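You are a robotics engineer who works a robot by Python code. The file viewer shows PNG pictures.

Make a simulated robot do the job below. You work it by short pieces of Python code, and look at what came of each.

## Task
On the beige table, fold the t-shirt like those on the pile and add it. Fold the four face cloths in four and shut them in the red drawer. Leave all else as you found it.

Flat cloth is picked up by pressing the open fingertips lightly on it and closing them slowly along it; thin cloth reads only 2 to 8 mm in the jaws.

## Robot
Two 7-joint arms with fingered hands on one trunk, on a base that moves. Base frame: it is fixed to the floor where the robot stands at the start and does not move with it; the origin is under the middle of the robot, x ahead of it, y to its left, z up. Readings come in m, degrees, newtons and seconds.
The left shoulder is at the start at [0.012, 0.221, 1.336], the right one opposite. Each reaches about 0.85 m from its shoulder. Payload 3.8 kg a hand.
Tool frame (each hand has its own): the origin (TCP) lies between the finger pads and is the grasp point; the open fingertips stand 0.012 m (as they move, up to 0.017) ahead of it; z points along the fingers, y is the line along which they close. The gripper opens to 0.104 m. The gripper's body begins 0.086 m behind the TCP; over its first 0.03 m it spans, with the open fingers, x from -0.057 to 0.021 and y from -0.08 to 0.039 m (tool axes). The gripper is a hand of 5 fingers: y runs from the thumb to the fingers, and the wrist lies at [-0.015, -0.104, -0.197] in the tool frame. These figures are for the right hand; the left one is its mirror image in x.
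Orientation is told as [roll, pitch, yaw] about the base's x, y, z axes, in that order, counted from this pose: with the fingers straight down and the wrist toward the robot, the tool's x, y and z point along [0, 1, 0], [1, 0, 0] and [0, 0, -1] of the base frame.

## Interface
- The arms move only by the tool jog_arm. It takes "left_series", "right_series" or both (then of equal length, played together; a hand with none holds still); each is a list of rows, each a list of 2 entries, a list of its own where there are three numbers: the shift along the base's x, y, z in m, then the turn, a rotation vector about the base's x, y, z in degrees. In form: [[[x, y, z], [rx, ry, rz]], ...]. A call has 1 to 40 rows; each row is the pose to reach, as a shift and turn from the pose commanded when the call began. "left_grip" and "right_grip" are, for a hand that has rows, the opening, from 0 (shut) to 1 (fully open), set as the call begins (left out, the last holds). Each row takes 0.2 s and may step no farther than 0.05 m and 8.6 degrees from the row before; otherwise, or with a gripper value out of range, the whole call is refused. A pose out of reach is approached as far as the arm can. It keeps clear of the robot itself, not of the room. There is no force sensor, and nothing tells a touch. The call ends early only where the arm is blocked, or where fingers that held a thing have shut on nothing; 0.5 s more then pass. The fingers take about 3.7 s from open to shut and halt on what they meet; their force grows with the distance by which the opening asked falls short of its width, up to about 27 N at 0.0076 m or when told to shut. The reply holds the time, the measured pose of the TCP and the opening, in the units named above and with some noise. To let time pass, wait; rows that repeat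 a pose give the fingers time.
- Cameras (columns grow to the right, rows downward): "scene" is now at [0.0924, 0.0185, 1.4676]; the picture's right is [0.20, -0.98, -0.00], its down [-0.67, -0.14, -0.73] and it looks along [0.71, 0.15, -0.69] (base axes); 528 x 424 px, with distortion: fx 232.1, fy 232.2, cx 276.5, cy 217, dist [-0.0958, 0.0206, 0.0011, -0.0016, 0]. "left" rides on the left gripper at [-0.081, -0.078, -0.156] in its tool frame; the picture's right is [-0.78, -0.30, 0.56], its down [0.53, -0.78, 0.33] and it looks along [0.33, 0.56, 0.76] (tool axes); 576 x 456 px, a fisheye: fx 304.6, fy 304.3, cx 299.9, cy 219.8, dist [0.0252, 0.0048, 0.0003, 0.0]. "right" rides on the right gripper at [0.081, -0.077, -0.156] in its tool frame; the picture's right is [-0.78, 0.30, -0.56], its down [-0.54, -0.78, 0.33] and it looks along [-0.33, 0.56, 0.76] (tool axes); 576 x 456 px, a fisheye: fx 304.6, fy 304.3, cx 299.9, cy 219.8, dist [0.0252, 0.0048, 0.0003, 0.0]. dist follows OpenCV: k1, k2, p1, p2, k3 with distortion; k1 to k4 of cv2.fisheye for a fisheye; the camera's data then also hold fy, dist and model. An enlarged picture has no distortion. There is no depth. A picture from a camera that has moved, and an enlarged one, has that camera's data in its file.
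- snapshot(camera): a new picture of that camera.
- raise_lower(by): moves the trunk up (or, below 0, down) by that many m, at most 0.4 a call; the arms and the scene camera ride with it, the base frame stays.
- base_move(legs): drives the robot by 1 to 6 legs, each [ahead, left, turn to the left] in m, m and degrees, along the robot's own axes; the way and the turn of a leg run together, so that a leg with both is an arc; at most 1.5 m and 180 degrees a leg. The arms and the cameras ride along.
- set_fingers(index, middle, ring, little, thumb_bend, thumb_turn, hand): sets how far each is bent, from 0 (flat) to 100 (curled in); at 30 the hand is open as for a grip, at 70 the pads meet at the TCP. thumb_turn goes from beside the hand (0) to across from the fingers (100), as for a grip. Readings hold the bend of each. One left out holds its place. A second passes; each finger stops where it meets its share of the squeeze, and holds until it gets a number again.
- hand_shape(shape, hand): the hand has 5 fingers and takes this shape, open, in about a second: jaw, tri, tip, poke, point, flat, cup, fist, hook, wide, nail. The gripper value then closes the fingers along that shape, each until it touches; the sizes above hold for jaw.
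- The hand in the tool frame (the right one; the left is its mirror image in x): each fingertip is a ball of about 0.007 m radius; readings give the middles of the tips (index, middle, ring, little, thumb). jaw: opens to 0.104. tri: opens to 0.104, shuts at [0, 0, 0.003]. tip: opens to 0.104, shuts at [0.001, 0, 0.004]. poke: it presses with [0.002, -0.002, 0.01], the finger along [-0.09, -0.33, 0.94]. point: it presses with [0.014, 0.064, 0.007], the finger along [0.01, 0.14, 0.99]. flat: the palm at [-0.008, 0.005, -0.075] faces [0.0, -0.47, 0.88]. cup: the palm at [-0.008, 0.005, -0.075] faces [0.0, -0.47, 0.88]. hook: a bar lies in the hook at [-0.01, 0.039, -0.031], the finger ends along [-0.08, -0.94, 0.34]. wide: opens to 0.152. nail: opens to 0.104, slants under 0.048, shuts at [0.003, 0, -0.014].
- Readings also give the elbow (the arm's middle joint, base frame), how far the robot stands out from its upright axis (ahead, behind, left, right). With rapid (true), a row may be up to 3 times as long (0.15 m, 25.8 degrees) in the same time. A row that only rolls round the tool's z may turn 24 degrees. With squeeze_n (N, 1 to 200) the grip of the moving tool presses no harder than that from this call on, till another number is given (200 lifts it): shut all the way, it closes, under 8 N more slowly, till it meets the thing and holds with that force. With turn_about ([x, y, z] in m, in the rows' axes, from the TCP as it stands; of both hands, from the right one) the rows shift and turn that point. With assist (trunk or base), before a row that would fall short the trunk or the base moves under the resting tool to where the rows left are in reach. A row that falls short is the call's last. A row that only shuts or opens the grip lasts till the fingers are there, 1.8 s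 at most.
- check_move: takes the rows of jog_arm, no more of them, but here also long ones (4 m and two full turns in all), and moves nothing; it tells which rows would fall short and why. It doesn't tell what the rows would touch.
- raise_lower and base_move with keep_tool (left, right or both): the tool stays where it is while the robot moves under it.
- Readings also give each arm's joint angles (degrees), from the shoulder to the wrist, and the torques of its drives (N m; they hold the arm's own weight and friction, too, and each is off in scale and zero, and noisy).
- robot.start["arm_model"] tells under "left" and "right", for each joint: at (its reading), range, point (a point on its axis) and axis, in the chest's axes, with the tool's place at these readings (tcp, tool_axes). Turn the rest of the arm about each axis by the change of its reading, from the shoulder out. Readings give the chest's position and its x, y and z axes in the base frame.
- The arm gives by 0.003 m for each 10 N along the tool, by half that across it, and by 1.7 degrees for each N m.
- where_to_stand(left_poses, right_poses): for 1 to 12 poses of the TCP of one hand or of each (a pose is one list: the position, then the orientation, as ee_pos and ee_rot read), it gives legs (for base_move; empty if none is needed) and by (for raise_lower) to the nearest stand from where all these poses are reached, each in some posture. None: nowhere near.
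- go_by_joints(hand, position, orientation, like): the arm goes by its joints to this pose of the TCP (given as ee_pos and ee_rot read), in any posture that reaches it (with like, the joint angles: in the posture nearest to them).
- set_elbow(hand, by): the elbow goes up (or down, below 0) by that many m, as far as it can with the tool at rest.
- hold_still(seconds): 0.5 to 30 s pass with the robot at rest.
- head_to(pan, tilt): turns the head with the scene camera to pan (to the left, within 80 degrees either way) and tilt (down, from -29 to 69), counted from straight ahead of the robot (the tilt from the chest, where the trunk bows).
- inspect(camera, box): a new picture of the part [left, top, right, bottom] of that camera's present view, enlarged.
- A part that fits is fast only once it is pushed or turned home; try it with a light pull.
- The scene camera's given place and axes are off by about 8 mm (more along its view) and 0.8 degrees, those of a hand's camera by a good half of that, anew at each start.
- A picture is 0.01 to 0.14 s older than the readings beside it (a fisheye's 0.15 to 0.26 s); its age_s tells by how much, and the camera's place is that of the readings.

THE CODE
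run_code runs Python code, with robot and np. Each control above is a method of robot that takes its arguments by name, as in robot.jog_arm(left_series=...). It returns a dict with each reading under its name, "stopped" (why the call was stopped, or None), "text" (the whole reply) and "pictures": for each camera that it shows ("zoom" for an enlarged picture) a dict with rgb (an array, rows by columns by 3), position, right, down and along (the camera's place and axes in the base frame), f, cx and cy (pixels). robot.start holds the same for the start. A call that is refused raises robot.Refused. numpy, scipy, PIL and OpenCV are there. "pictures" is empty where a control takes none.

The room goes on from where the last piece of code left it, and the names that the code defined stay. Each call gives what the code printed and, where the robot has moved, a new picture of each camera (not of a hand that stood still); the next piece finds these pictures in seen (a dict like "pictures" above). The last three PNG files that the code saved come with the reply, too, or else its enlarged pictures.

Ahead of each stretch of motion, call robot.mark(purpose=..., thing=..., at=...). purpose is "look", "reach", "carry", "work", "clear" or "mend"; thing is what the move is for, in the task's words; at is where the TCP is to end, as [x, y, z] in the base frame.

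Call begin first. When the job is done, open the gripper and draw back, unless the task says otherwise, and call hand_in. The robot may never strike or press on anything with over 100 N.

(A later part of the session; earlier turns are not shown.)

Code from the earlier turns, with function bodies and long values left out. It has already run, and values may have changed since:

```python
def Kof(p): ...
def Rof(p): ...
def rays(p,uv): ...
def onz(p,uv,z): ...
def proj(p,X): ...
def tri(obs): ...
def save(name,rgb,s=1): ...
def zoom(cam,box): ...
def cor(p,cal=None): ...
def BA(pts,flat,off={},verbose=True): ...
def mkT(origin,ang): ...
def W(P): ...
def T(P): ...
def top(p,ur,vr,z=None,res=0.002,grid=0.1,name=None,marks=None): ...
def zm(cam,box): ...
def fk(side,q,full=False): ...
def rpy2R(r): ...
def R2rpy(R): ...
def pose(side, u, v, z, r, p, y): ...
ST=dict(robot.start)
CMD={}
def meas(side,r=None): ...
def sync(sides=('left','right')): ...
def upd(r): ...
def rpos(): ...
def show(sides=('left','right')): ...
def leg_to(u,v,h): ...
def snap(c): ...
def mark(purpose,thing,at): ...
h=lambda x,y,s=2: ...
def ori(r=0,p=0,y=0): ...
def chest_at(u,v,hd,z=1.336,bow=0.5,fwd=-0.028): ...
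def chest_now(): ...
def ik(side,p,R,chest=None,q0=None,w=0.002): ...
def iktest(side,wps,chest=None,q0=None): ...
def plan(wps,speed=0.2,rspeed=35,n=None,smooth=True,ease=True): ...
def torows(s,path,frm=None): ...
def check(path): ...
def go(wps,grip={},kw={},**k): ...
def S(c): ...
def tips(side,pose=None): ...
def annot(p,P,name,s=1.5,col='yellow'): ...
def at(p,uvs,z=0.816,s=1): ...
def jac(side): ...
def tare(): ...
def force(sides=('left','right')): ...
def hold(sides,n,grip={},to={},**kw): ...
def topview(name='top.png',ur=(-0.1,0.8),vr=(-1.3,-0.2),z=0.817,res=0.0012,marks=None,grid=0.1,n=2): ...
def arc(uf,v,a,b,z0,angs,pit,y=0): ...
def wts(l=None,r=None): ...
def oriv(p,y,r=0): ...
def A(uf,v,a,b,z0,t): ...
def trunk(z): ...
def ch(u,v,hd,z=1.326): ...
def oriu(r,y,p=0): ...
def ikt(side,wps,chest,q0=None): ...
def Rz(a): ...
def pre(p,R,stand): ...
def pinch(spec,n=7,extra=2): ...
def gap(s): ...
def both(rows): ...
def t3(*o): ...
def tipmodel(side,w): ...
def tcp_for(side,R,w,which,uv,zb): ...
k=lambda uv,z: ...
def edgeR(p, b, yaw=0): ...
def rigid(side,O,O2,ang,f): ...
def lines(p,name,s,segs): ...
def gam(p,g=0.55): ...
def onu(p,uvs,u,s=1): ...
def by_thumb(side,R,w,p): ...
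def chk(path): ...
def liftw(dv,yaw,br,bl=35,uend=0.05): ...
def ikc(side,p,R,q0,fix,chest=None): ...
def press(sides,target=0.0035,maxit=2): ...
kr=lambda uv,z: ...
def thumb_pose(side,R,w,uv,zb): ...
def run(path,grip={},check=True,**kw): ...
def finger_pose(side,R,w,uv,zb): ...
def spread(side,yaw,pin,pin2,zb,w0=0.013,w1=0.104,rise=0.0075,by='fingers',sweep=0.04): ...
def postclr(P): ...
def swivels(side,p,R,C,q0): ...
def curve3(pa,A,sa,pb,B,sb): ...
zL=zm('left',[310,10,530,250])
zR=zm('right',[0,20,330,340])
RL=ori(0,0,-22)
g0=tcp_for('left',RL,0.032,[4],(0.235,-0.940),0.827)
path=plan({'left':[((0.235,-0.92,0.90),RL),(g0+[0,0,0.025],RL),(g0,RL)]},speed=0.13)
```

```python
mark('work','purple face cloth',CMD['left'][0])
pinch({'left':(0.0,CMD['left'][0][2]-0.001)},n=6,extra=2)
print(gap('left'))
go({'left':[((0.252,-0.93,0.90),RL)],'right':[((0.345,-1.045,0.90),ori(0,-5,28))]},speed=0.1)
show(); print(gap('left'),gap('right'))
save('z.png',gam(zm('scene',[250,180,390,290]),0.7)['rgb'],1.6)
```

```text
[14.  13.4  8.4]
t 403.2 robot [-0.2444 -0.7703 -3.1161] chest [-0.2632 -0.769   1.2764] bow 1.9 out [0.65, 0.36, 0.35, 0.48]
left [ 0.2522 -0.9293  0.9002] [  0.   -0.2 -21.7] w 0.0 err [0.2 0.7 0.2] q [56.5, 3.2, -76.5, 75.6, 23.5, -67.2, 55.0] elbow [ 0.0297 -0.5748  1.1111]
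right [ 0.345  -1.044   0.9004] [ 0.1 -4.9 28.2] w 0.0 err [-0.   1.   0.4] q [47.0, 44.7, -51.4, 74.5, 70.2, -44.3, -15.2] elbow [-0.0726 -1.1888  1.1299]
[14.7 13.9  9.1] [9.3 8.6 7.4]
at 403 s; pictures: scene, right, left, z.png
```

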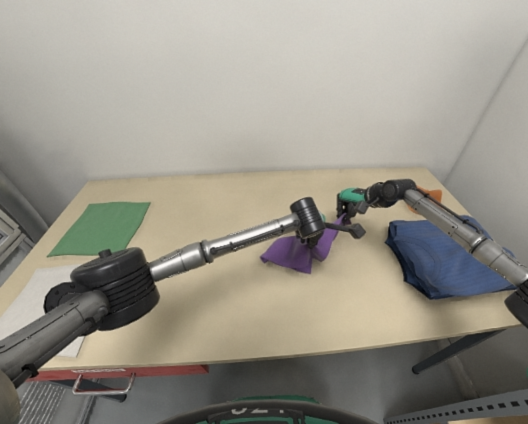

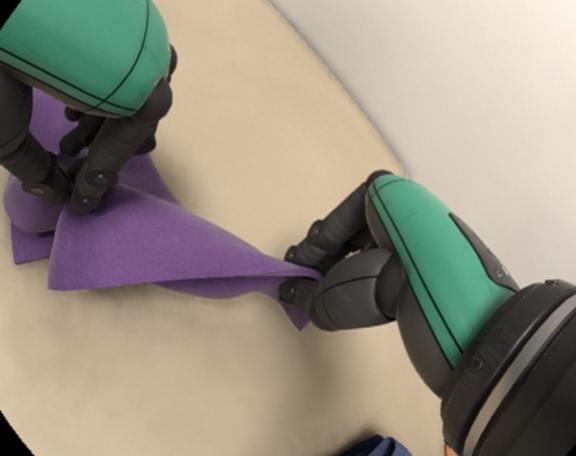

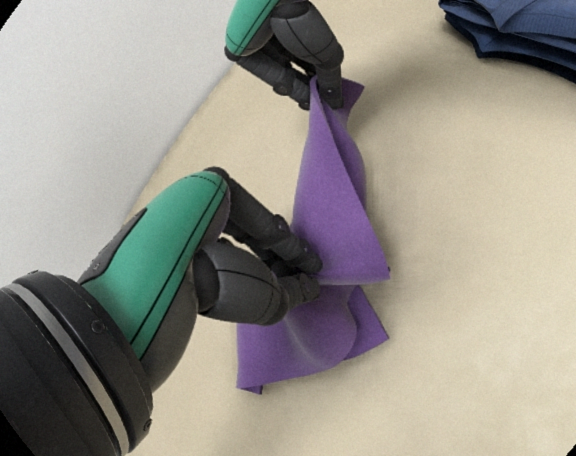

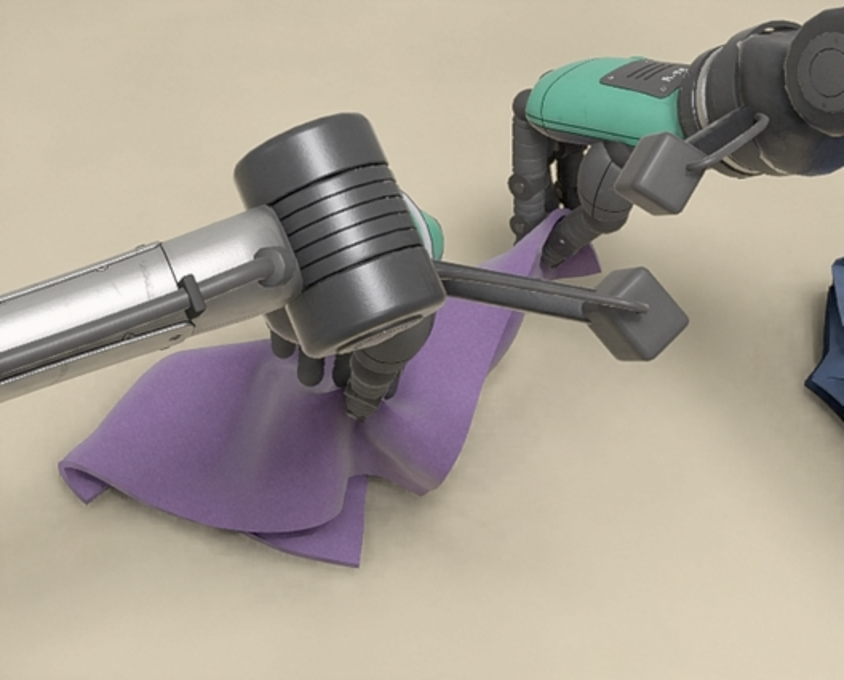

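```python
RL=ori(0,-15,-35); RR=ori(0,-15,27)
wl=[((0.26,-0.85,1.0),ori(0,-8,-28)),((0.28,-0.735,1.13),RL)]
wr=[((0.32,-0.99,1.0),ori(0,-10,27)),((0.28,-0.895,1.13),RR)]
mark('work','purple face cloth',wr[-1][0])
go({'left':wl,'right':wr},speed=0.16)
show(); print(gap('left'),gap('right'))
save('z.png',gam(zm('scene',[170,110,370,290]),0.6)['rgb'],1.7)
```

```text
t 406.0 robot [-0.2444 -0.7703 -3.1161] chest [-0.263  -0.7687  1.2763] bow 1.9 out [0.57, 0.36, 0.49, 0.5]
left [ 0.2795 -0.735   1.1301] [ -0.4 -15.1 -35.1] w 0.0 err [-0.5  0.   0.1] q [66.1, 46.4, -57.6, 114.5, 53.6, -62.7, 31.1] elbow [ 0.0015 -0.3658  1.1941]
right [ 0.2793 -0.8935  1.1305] [ -0.3 -15.   26.8] w 0.0 err [-0.7  1.5  0.5] q [57.8, 47.2, -47.2, 114.8, 52.4, -66.2, 26.3] elbow [-0.0557 -1.2005  1.172 ]
[12.8 13.4  7.5] [9.3 8.6 7.4]
at 406 s; pictures: scene, right, left, z.png
```

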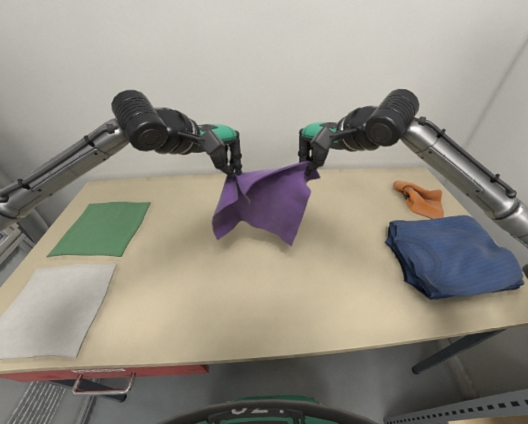

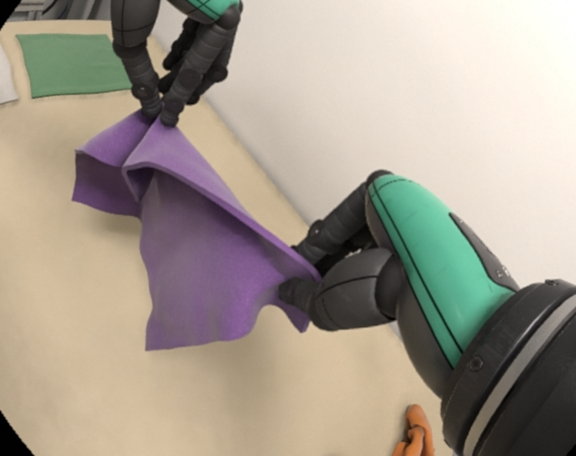

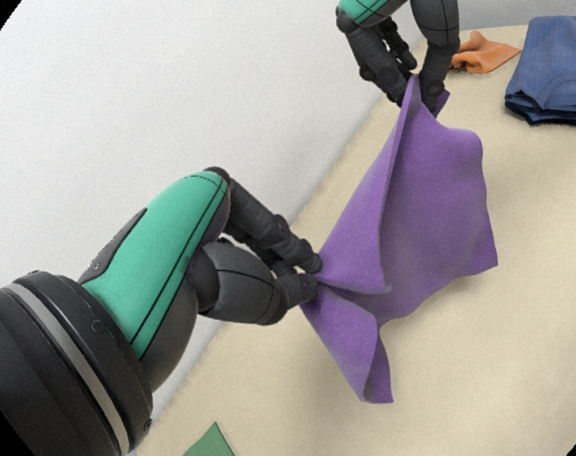

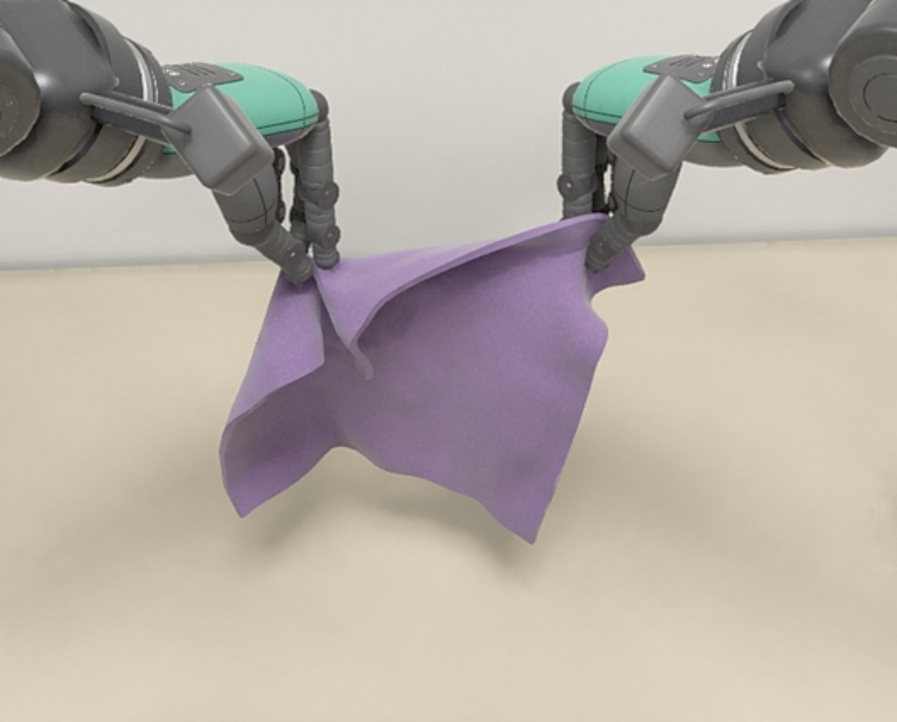

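```python
zs=zm('scene',[170,110,370,290]); pR=snap('right'); pL=snap('left')
print('O',t3((zs,241,517,1.7),(pR,72,201,1),(pL,393,402,1)))
print('S',t3((zs,533,543,1.7),(pR,146,350,1),(pL,497,265,1)))
print('F',t3((zs,370,378,1.7),(pL,390,292,1)))
print('A',t3((zs,645,281,1.7),(pR,303,332,1),(pL,447,92,1)))
print('Lcurl',t3((zs,222,445,1.7),(pR,76,150,1)))
zL=zm('left',[280,200,480,420]); save('left.png',gam(zL,0.6)['rgb'],1.4)
zR=zm('right',[50,80,250,260]); save('right.png',gam(zR,0.6)['rgb'],1.4)
```

```text
O (array([ 0.2567, -0.6713,  0.9372]), [0.0047, 0.0014, 0.0033])
S (array([ 0.2378, -0.8638,  0.9164]), [0.0009, 0.0009, 0.0011])
F (array([ 0.2701, -0.7622,  1.0458]), [0.0015, 0.0015])
A (array([ 0.2678, -0.9214,  1.1114]), [0.0019, 0.0006, 0.0023])
Lcurl (array([ 0.2554, -0.6662,  1.0132]), [0.0033, 0.0033])
at 410 s; pictures: left.png, right.png
```

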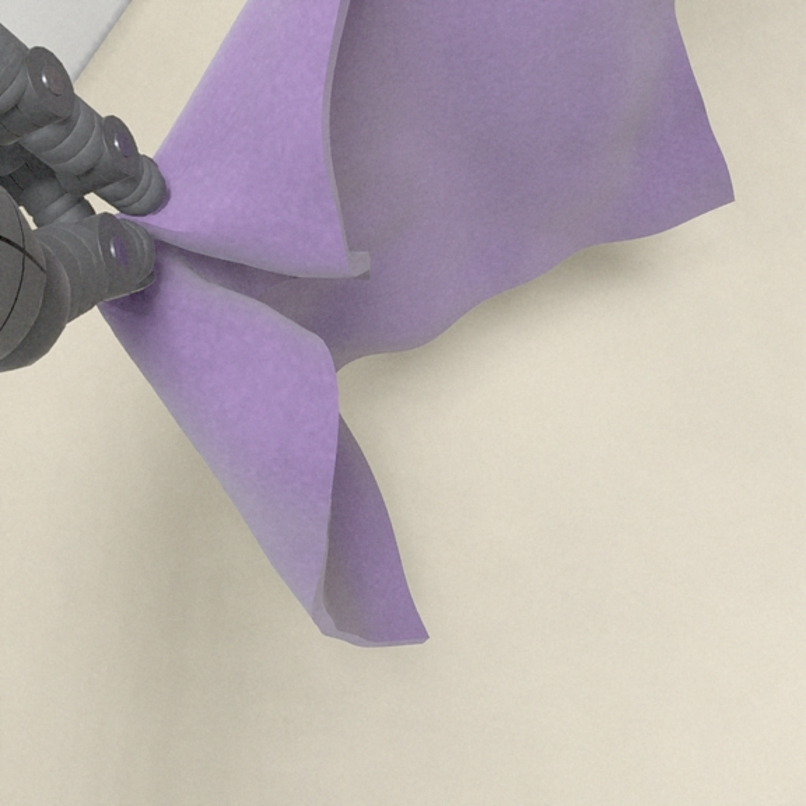

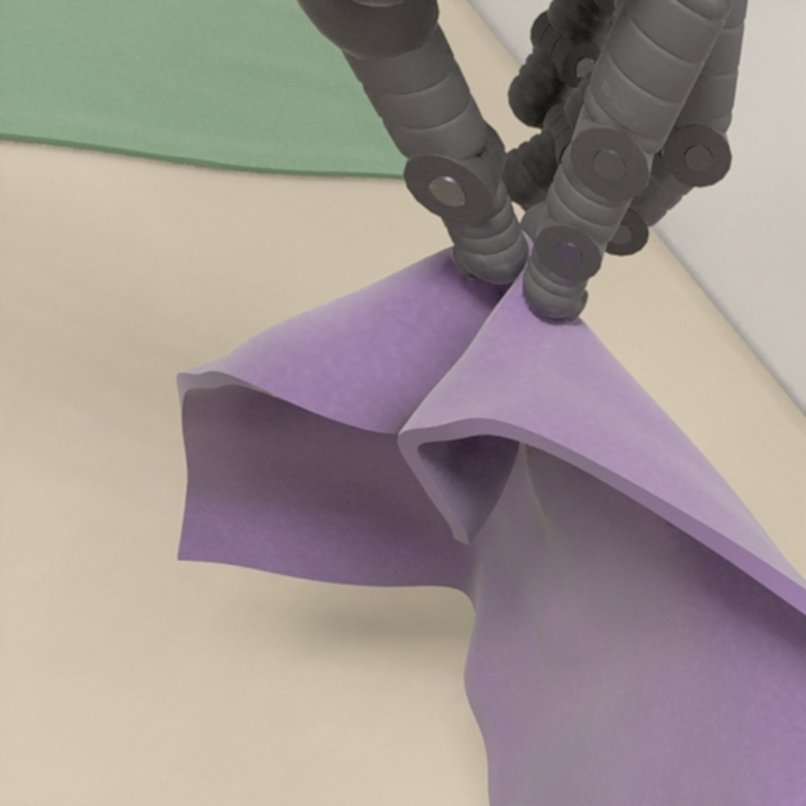

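```python
wl=[((0.20,-0.733,1.07),RL),((0.155,-0.733,1.025),RL),((0.21,-0.733,0.97),RL),((0.30,-0.733,0.89),RL),((0.355,-0.733,0.848),ori(0,-8,-35))]
wr=[((0.20,-0.897,1.08),RR),((0.155,-0.897,1.04),RR),((0.215,-0.897,0.98),RR),((0.315,-0.897,0.89),ori(0,-10,22)),((0.375,-0.897,0.842),ori(0,-3,18))]
path=plan({'left':wl,'right':wr},speed=0.14); print(len(path['left']))
mark('work','purple face cloth',wr[-1][0])
run(path)
show(); print(gap('left'),gap('right'))
save('z.png',gam(zm('scene',[180,170,360,310]),0.6)['rgb'],1.7)
```

```text
18
t 414.1 robot [-0.2444 -0.7703 -3.1161] chest [-0.263  -0.7687  1.2762] bow 1.9 out [0.67, 0.36, 0.42, 0.38]
left [ 0.3557 -0.7329  0.849 ] [ -0.4  -8.3 -35. ] w 0.0 err [0.7 0.1 1. ] q [57.0, 29.7, -77.9, 71.4, 50.1, -30.8, 18.5] elbow [ 0.0166 -0.4414  1.1269]
right [ 0.3746 -0.895   0.8431] [ 0.1 -2.8 18.2] w 0.0 err [-0.4  2.   1.1] q [50.6, 22.0, -60.5, 62.4, 40.4, -42.9, 17.7] elbow [-0.0189 -1.0872  1.1011]
[12.8 13.4  7.5] [9.3 8.6 7.4]
at 414 s; pictures: scene, right, left, z.png
```

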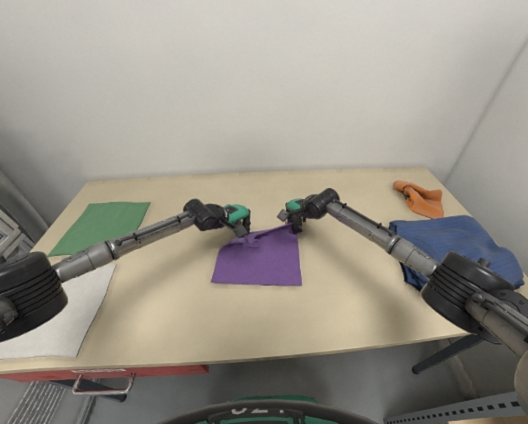

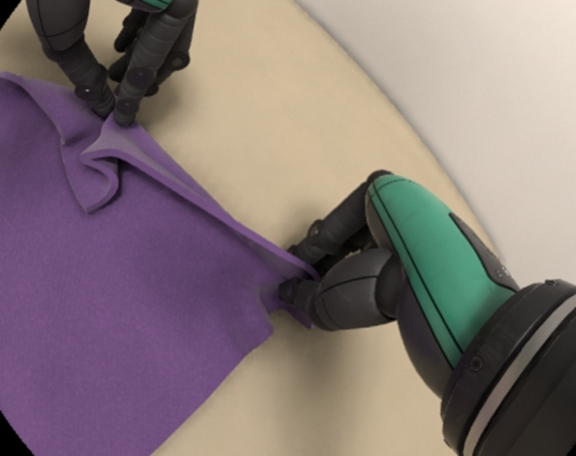

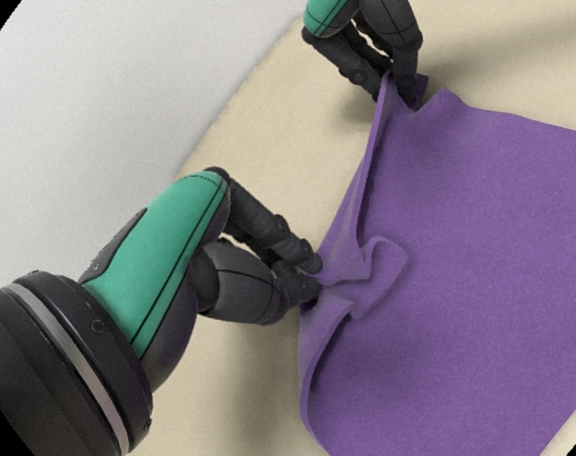

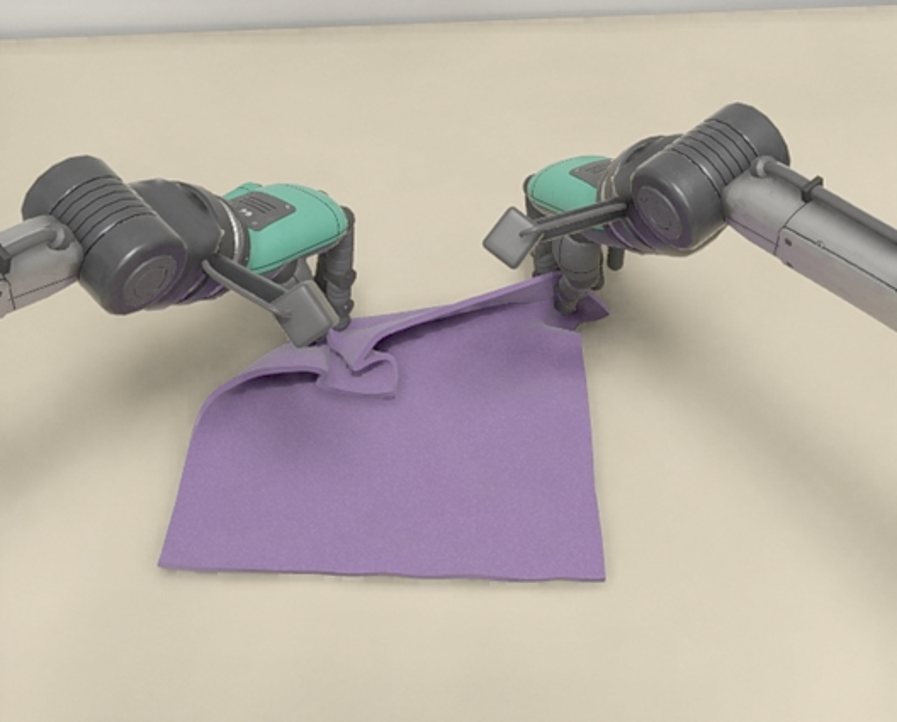

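```python
RL=CMD['left'][1]; RR=CMD['right'][1]; a=CMD['left'][0].copy(); b=CMD['right'][0].copy()
wl=[(a+[0.003,0,0],RL),(a+[0.008,0.004,0.002],RL),(a+[0.012,0.012,0.025],RL),(a+[-0.03,0.04,0.09],RL)]
wr=[(b+[0.008,0,0],RR),(b+[0.024,0,-0.002],RR),(b+[0.042,-0.003,0.004],RR),(b+[0.02,-0.03,0.08],RR)]
path=plan({'left':wl[:3],'right':wr[:3]},n=7)
mark('clear','purple face cloth',wr[-1][0]); 
run(path,grip={'left':0.25,'right':0.25})
go({'left':wl[3:],'right':wr[3:]},speed=0.15)
show()
save('z.png',gam(zm('scene',[180,170,360,310]),0.6)['rgb'],1.7)
topview(vr=(-1.0,-0.55),ur=(0.08,0.5),res=0.0006,n=1,z=0.817,grid=0.05)
```

```text
t 417.2 robot [-0.2444 -0.7703 -3.1161] chest [-0.2633 -0.7688  1.2765] bow 1.9 out [0.71, 0.36, 0.48, 0.41]
left [ 0.3251 -0.6921  0.9388] [  0.   -8.1 -35.1] w 0.0269 err [0.1 0.9 0.8] q [61.1, 44.9, -75.2, 93.4, 52.3, -40.8, 22.7] elbow [-0.0047 -0.3739  1.1661]
right [ 0.3949 -0.9262  0.9222] [ 0.  -2.9 18.1] w 0.0265 err [-0.1  0.8  0.2] q [56.9, 26.9, -58.4, 67.2, 47.6, -50.5, 14.0] elbow [-0.0086 -1.1125  1.132 ]
at 417 s; pictures: scene, right, left, z.png, top.png
```

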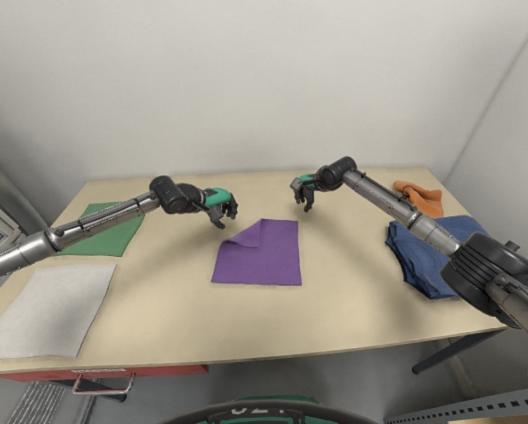

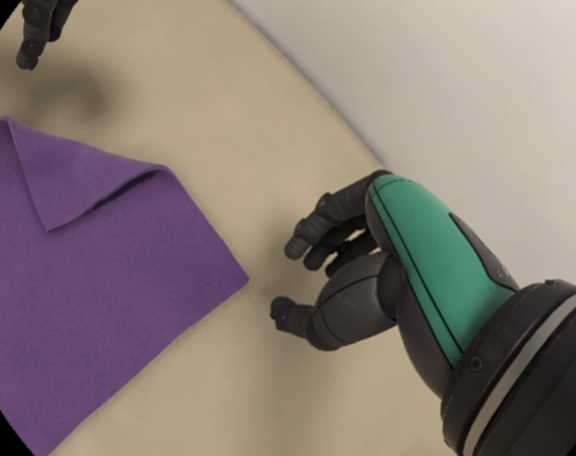

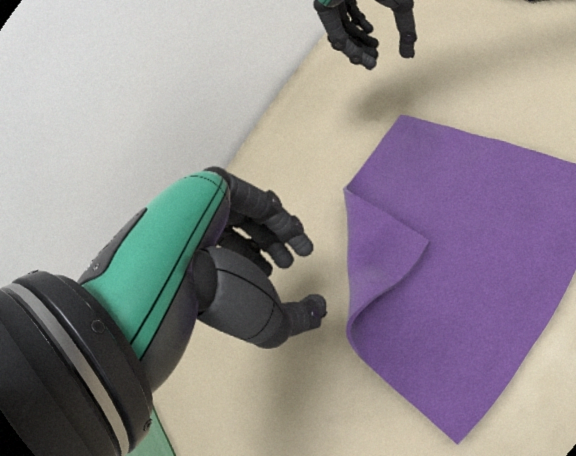

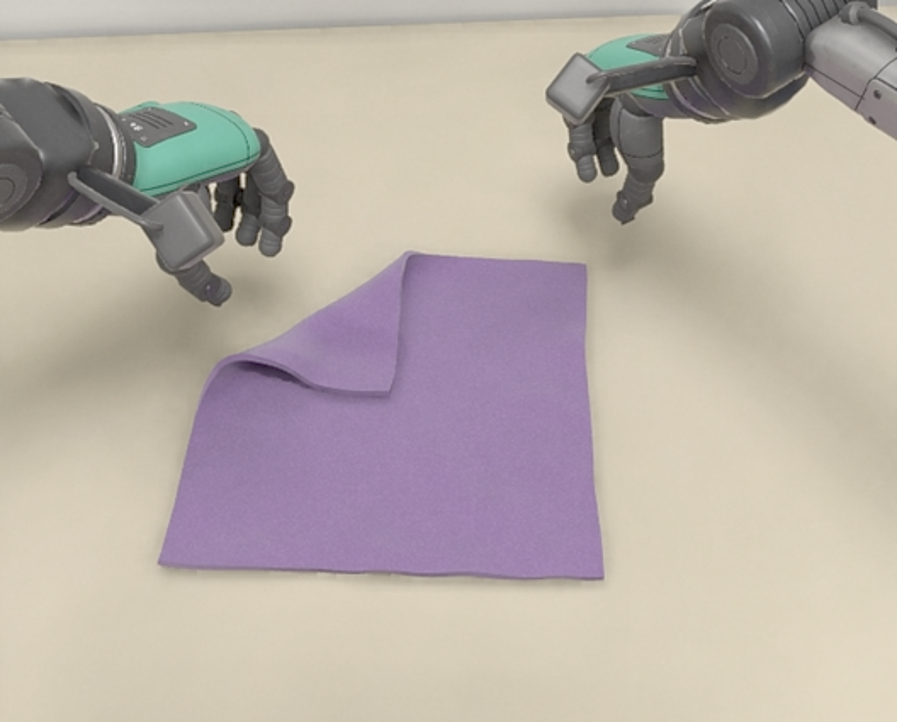

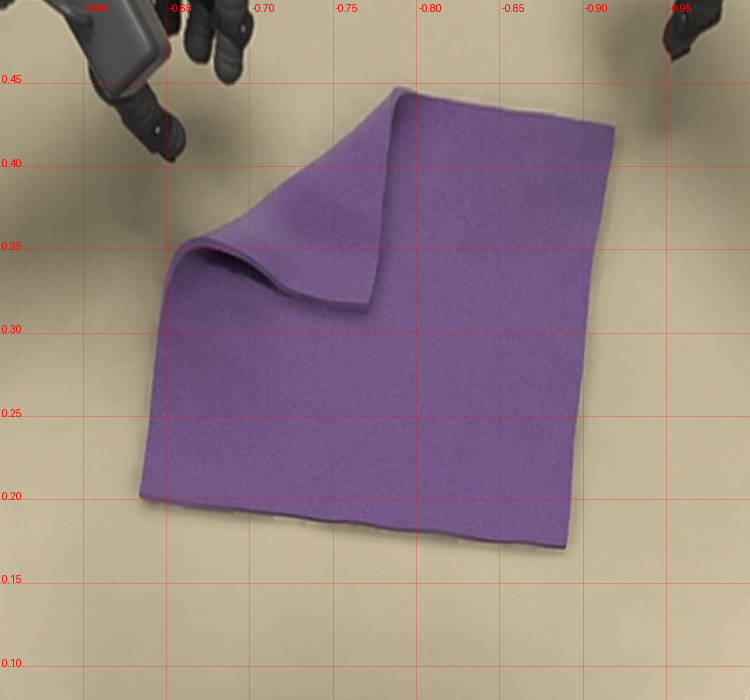

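```python
def unit(a): return np.array([np.cos(np.radians(a)),np.sin(np.radians(a))])
def corner_grasp(side,corner,bis,yaw,w=0.027,inset=0.011,zb=0.8165):
    R=ori(0,0,yaw); return tcp_for(side,R,w,[4],np.array(corner)+unit(bis)*inset,zb),R
pL=snap('left'); print(at(pL,[(458,441)],0.816))
gl,RL=corner_grasp('left',(0.201,-0.636),-51.7,-45); gr,RR=corner_grasp('right',(0.171,-0.889),38.3,33)
print(gl,gr)
path=plan({'left':[(gl+[0.02,0,0.055],RL),(gl+[0,0,0.015],RL),(gl,RL)],'right':[(gr+[0.03,0,0.055],RR),(gr+[0,0,0.015],RR),(gr,RR)]},speed=0.16)
mark('reach','purple face cloth',gr)
run(path,grip={'left':0.26,'right':0.26})
press(['left','right'],target=0.0035)
show()
for s in ['left','right']:
    save(s+'.png',gam(zm(s,[200,170,420,390]),0.7)['rgb'],1.0)
```

```text
[[ 0.2016 -0.6379  0.816 ]]
[ 0.223  -0.6598  0.8275] [ 0.1977 -0.8705  0.8275]
give {'left': np.float64(4.5), 'right': np.float64(4.2)}
t 419.5 robot [-0.2444 -0.7703 -3.1161] chest [-0.2655 -0.7686  1.2761] bow 1.8 out [0.53, 0.36, 0.5, 0.47]
left [ 0.2237 -0.6599  0.832 ] [  0.1  -0.4 -45. ] w 0.0271 err [ 0.7 -0.   4.5] q [52.2, 52.0, -82.2, 99.0, 52.7, -34.2, 13.8] elbow [-0.0435 -0.3461  1.1489]
right [ 0.1975 -0.8689  0.8317] [-0.  -0.4 32.8] w 0.0274 err [-0.2  1.6  4.2] q [35.9, 42.5, -64.8, 102.8, 34.0, -47.8, 24.6] elbow [-0.102  -1.176   1.0889]
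at 419 s; pictures: scene, right, left, left.png, right.png
```

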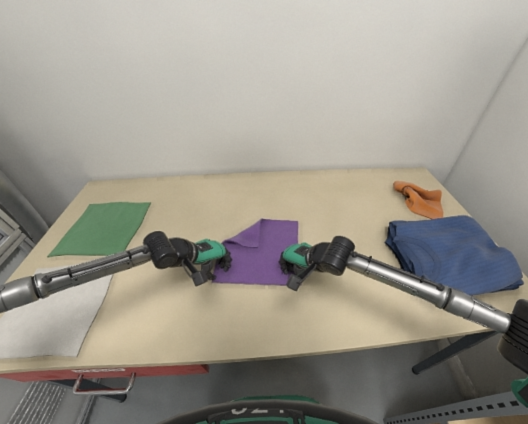

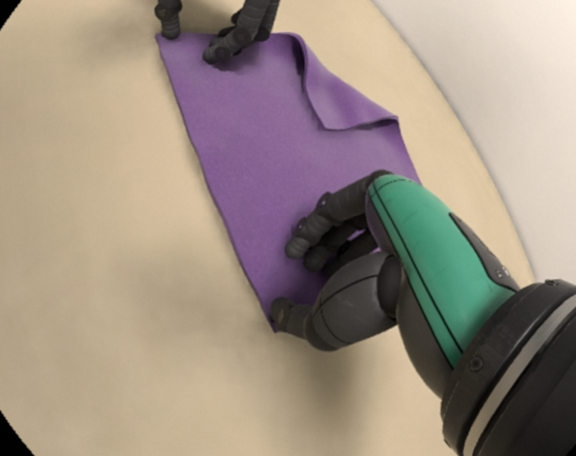

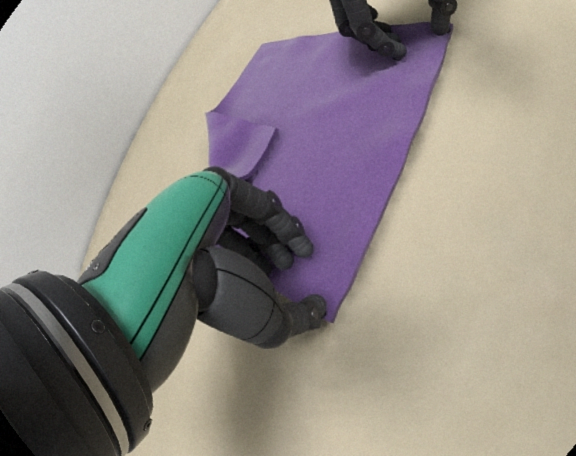

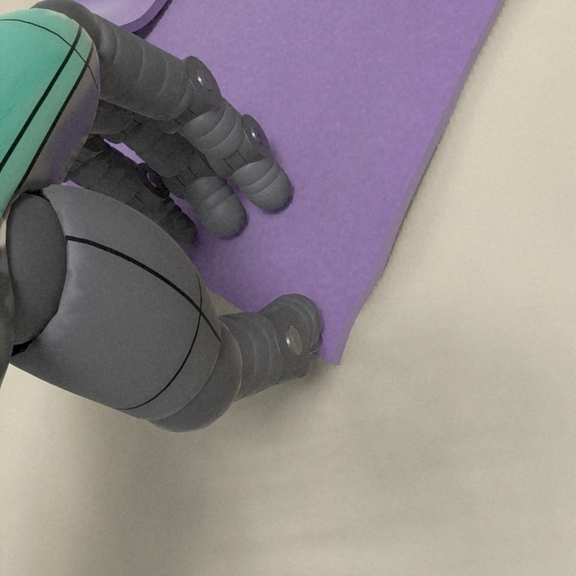

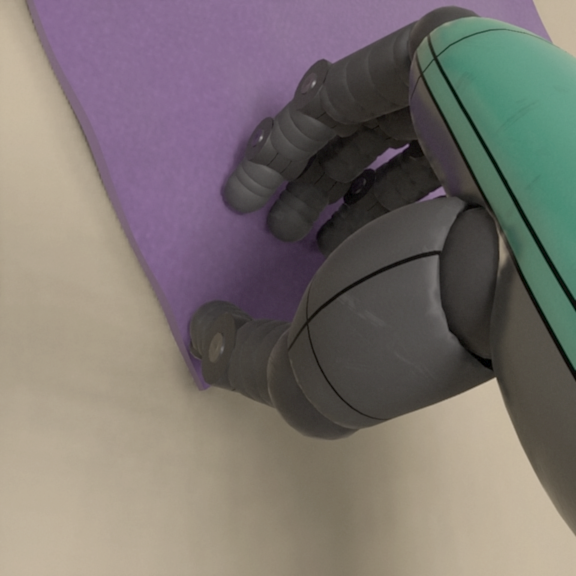

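```python
mark('work','purple face cloth',CMD['right'][0])
pinch({'left':(0.012,0.8280),'right':(0.012,0.8280)},n=5,extra=2)
print(gap('left'),gap('right'),CMD['left'][0],CMD['right'][0])
RL=ori(0,-12,-38); RR=ori(0,-12,38)
wl=[((0.235,-0.665,0.88),CMD['left'][1]),((0.225,-0.64,0.99),ori(0,-8,-41)),((0.17,-0.62,1.085),RL)]
wr=[((0.215,-0.862,0.88),CMD['right'][1]),((0.22,-0.838,0.99),ori(0,-8,36)),((0.17,-0.818,1.085),RR)]
go({'left':wl,'right':wr},speed=0.15)
show(); print(gap('left'),gap('right'))
zs=zm('scene',[130,130,350,340]); save('z.png',gam(zs,0.6)['rgb'],1.6)
```

```text
[13.8 16.7 11.6] [4.9 7.9 2.6] [ 0.2315 -0.6683  0.828 ] [ 0.2077 -0.8639  0.828 ]
t 424.1 robot [-0.2444 -0.7703 -3.1161] chest [-0.2636 -0.7687  1.2764] bow 1.9 out [0.46, 0.36, 0.58, 0.49]
left [ 0.1703 -0.6193  1.0853] [ -0. -12. -38.] w 0.0 err [0.3 0.7 0.3] q [62.8, 84.1, -64.2, 137.6, 66.6, -44.0, 25.8] elbow [-0.1429 -0.2651  1.2592]
right [ 0.1689 -0.8176  1.0855] [ -0.2 -12.2  38.1] w 0.0 err [-1.1  0.4  0.5] q [51.9, 47.5, -53.3, 131.8, 47.5, -68.1, 32.2] elbow [-0.0688 -1.1989  1.1509]
[8.  9.7 9.1] [6.  7.9 6.5]
at 424 s; pictures: scene, right, left, z.png
```

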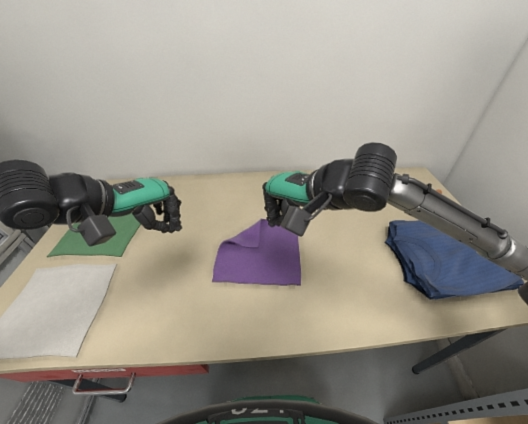

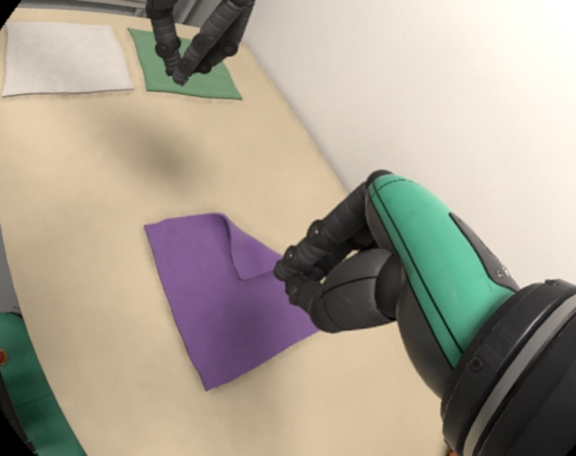

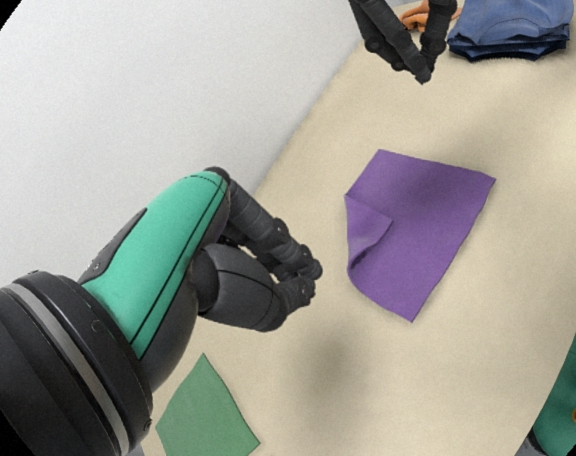

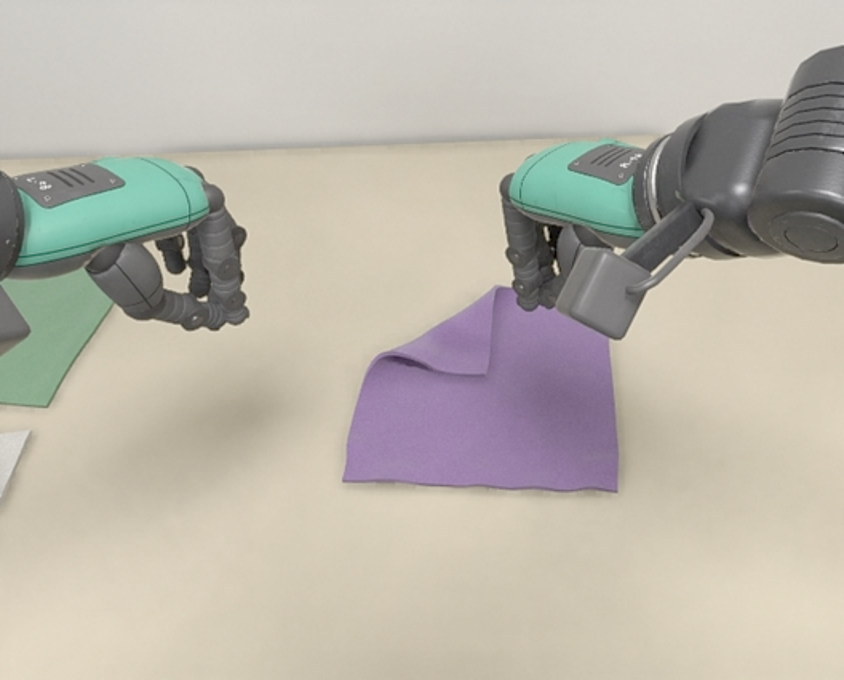

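```python
print(ST['left_bend'],ST['right_bend'])
gl,RL=corner_grasp('left',(0.201,-0.637),-55,-26,w=0.052,inset=0.019); gr,RR=corner_grasp('right',(0.171,-0.890),42,14,w=0.052,inset=0.019)
print(gl,gr)
path=plan({'left':[(gl+[0,0,0.06],RL),(gl+[0,0,0.015],RL),(gl,RL)],'right':[(gr+[0,0,0.06],RR),(gr+[0,0,0.015],RR),(gr,RR)]},speed=0.13)
print(len(path['left']))
mark('mend','purple face cloth',gr)
run(path,grip={'left':0.5,'right':0.5})
press(['left','right'],target=0.003)
show(); print(tips('left'),tips('right'))
for s in ['left','right']:
    save(s+'.png',gam(zm(s,[200,170,420,390]),0.7)['rgb'],1.0)
```

```text
[70.0, 71.0, 71.0, 71.0, 69.0, 100.0] [70.0, 70.0, 71.0, 71.0, 72.0, 100.0]
[ 0.2425 -0.6675  0.8275] [ 0.2181 -0.8691  0.8275]
12
give {'left': np.float64(4.4), 'right': np.float64(4.1)}
t 426.9 robot [-0.2445 -0.7703 -3.1161] chest [-0.2654 -0.7689  1.2762] bow 1.8 out [0.55, 0.36, 0.49, 0.45]
left [ 0.2434 -0.6677  0.8319] [ -0.1  -0.5 -25.8] w 0.0522 err [ 1.  -0.2  4.4] q [49.9, 47.6, -79.7, 99.2, 32.1, -43.7, 44.9] elbow [-0.0366 -0.3622  1.1331]
right [ 0.2183 -0.868   0.8316] [-0.3 -0.3 14.1] w 0.0522 err [0.2 1.1 4.1] q [35.6, 36.9, -64.3, 101.0, 19.3, -57.9, 47.3] elbow [-0.0936 -1.1526  1.0751]
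[[ 0.2708 -0.6889  0.829 ]
 [ 0.2781 -0.6729  0.828 ]
 [ 0.2857 -0.6575  0.8311]
 [ 0.2934 -0.6441  0.844 ]
 [ 0.2131 -0.6524  0.8282]] [[ 0.2489 -0.8543  0.8269]
 [ 0.2532 -0.8702  0.8283]
 [ 0.2573 -0.8854  0.8328]
 [ 0.2617 -0.9013  0.8438]
 [ 0.1854 -0.8768  0.8284]]
at 427 s; pictures: scene, right, left, left.png, right.png
```

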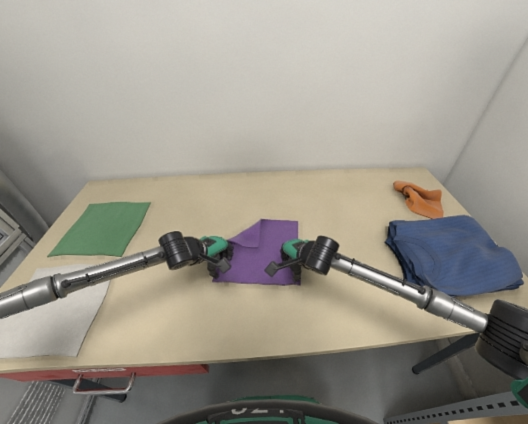

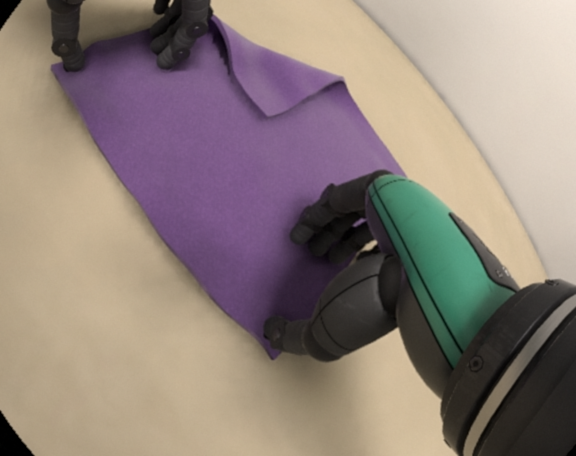

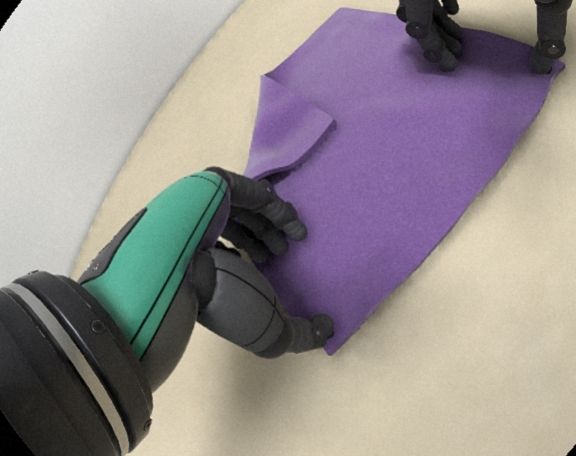

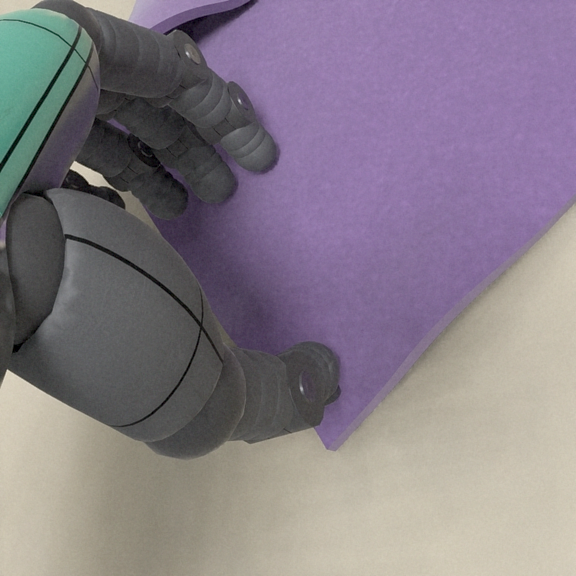

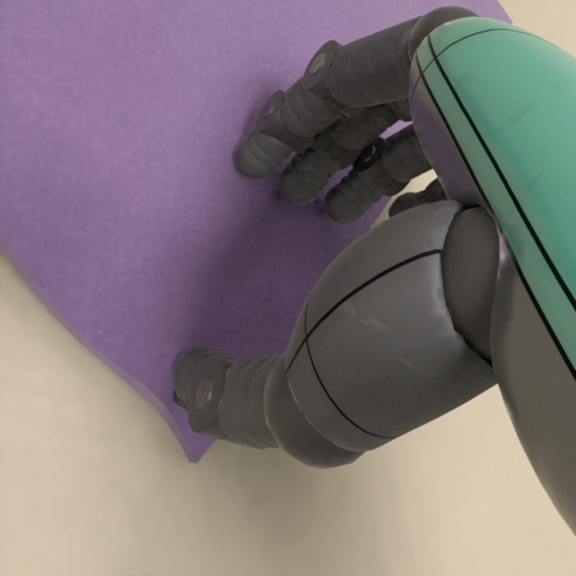

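```python
path={s:[(np.r_[(CMD[s][0]+CMD[s][1][:,1]*0.012*min(1,i/5))[:2],0.8290],CMD[s][1]) for i in range(1,7)] for s in ['left','right']}
mark('work','purple face cloth',path['right'][-1][0])
run(path,grip={'left':0.24,'right':0.24})
show(); print(gap('left'),gap('right'))
for s in ['left','right']:
    save(s+'.png',gam(zm(s,[200,170,420,390]),0.7)['rgb'],1.0)
```

```text
t 428.6 robot [-0.2444 -0.7703 -3.1161] chest [-0.2638 -0.769   1.2759] bow 1.9 out [0.55, 0.36, 0.48, 0.44]
left [ 0.2536 -0.6732  0.831 ] [ -0.2  -0.5 -25.8] w 0.0147 err [ 0.3 -0.4  2. ] q [50.6, 45.8, -79.6, 97.0, 33.1, -43.6, 43.9] elbow [-0.0309 -0.3696  1.131 ]
right [ 0.2293 -0.865   0.8314] [-0.2 -0.2 14.1] w 0.0138 err [-0.4  1.2  2.4] q [36.6, 35.4, -64.1, 98.7, 20.1, -57.6, 46.2] elbow [-0.087  -1.1463  1.0742]
[20.2 20.4 17.8] [20.1 22.7 18.2]
at 429 s; pictures: scene, right, left, left.png, right.png
```

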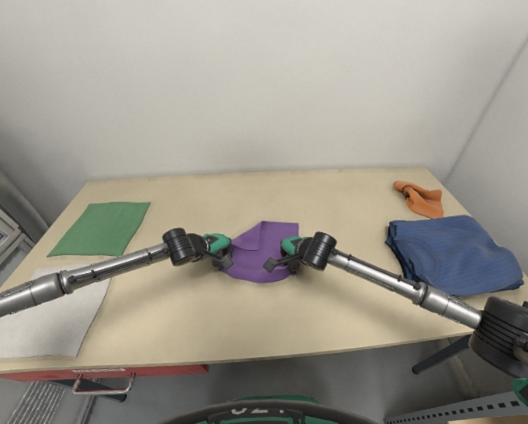

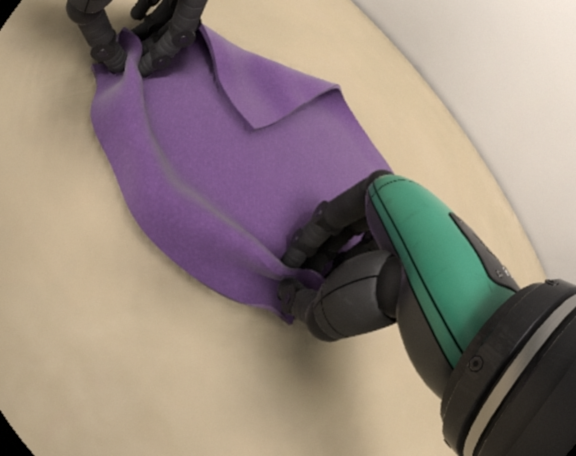

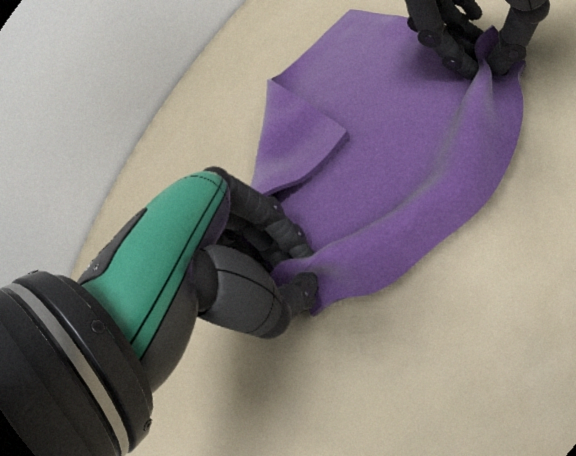

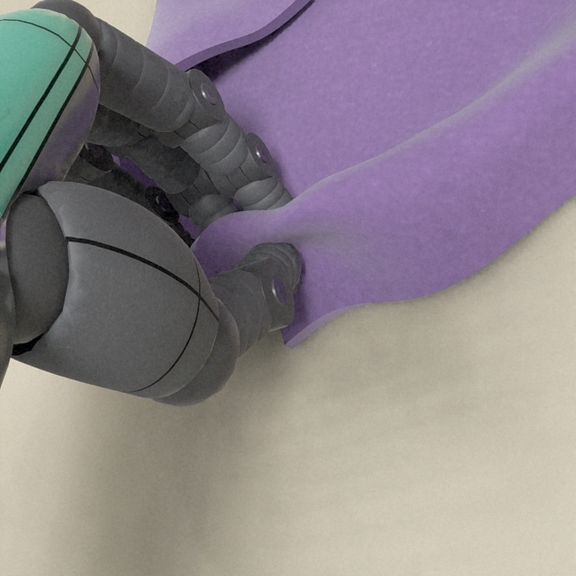

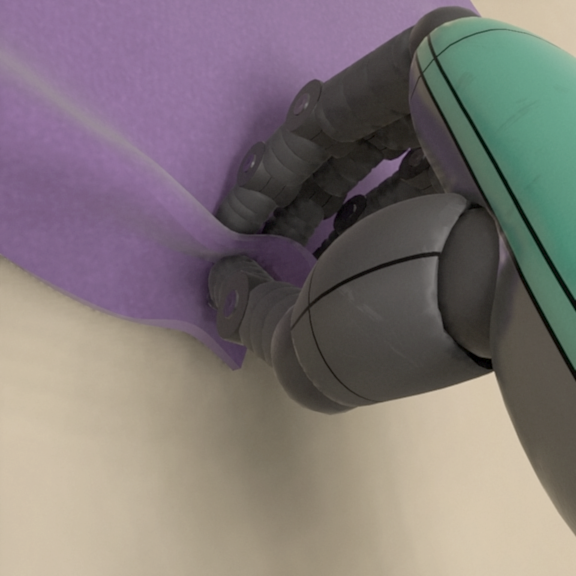

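```python
hold(['left','right'],2,grip={'left':0,'right':0}); print(gap('left'),gap('right'))
RL=ori(0,-10,-20); RR=ori(0,-10,20)
wl=[((0.257,-0.668,0.88),CMD['left'][1]),((0.245,-0.645,0.98),ori(0,-6,-23)),((0.18,-0.62,1.05),RL)]
wr=[((0.237,-0.864,0.88),CMD['right'][1]),((0.24,-0.843,0.98),ori(0,-6,17)),((0.18,-0.82,1.05),RR)]
mark('work','purple face cloth',wr[-1][0])
if gap('left')[0]>9 and gap('right')[0]>9: go({'left':wl,'right':wr},speed=0.15)
show(); print(gap('left'),gap('right'))
zs=zm('scene',[130,130,350,340]); save('z.png',gam(zs,0.6)['rgb'],1.6)
```

```text
[15.3 12.9 11.7] [15.1 14.8 10.7]
t 432.4 robot [-0.2444 -0.7703 -3.1161] chest [-0.2628 -0.7688  1.2767] bow 1.9 out [0.47, 0.36, 0.57, 0.45]
left [ 0.1803 -0.6199  1.0499] [  0.1 -10.  -19.9] w 0.0018 err [ 0.3  0.1 -0.1] q [59.6, 76.6, -67.5, 139.3, 41.4, -58.0, 55.3] elbow [-0.1132 -0.277   1.2348]
right [ 0.18   -0.8195  1.0499] [  0.1 -10.   19.8] w 0.0037 err [ 0.   0.5 -0.1] q [47.2, 39.9, -56.4, 130.6, 28.3, -80.7, 49.0] elbow [-0.0611 -1.1688  1.1192]
[15.5  9.3  6.7] [13.8 12.1  8.7]
at 432 s; pictures: scene, right, left, z.png
```

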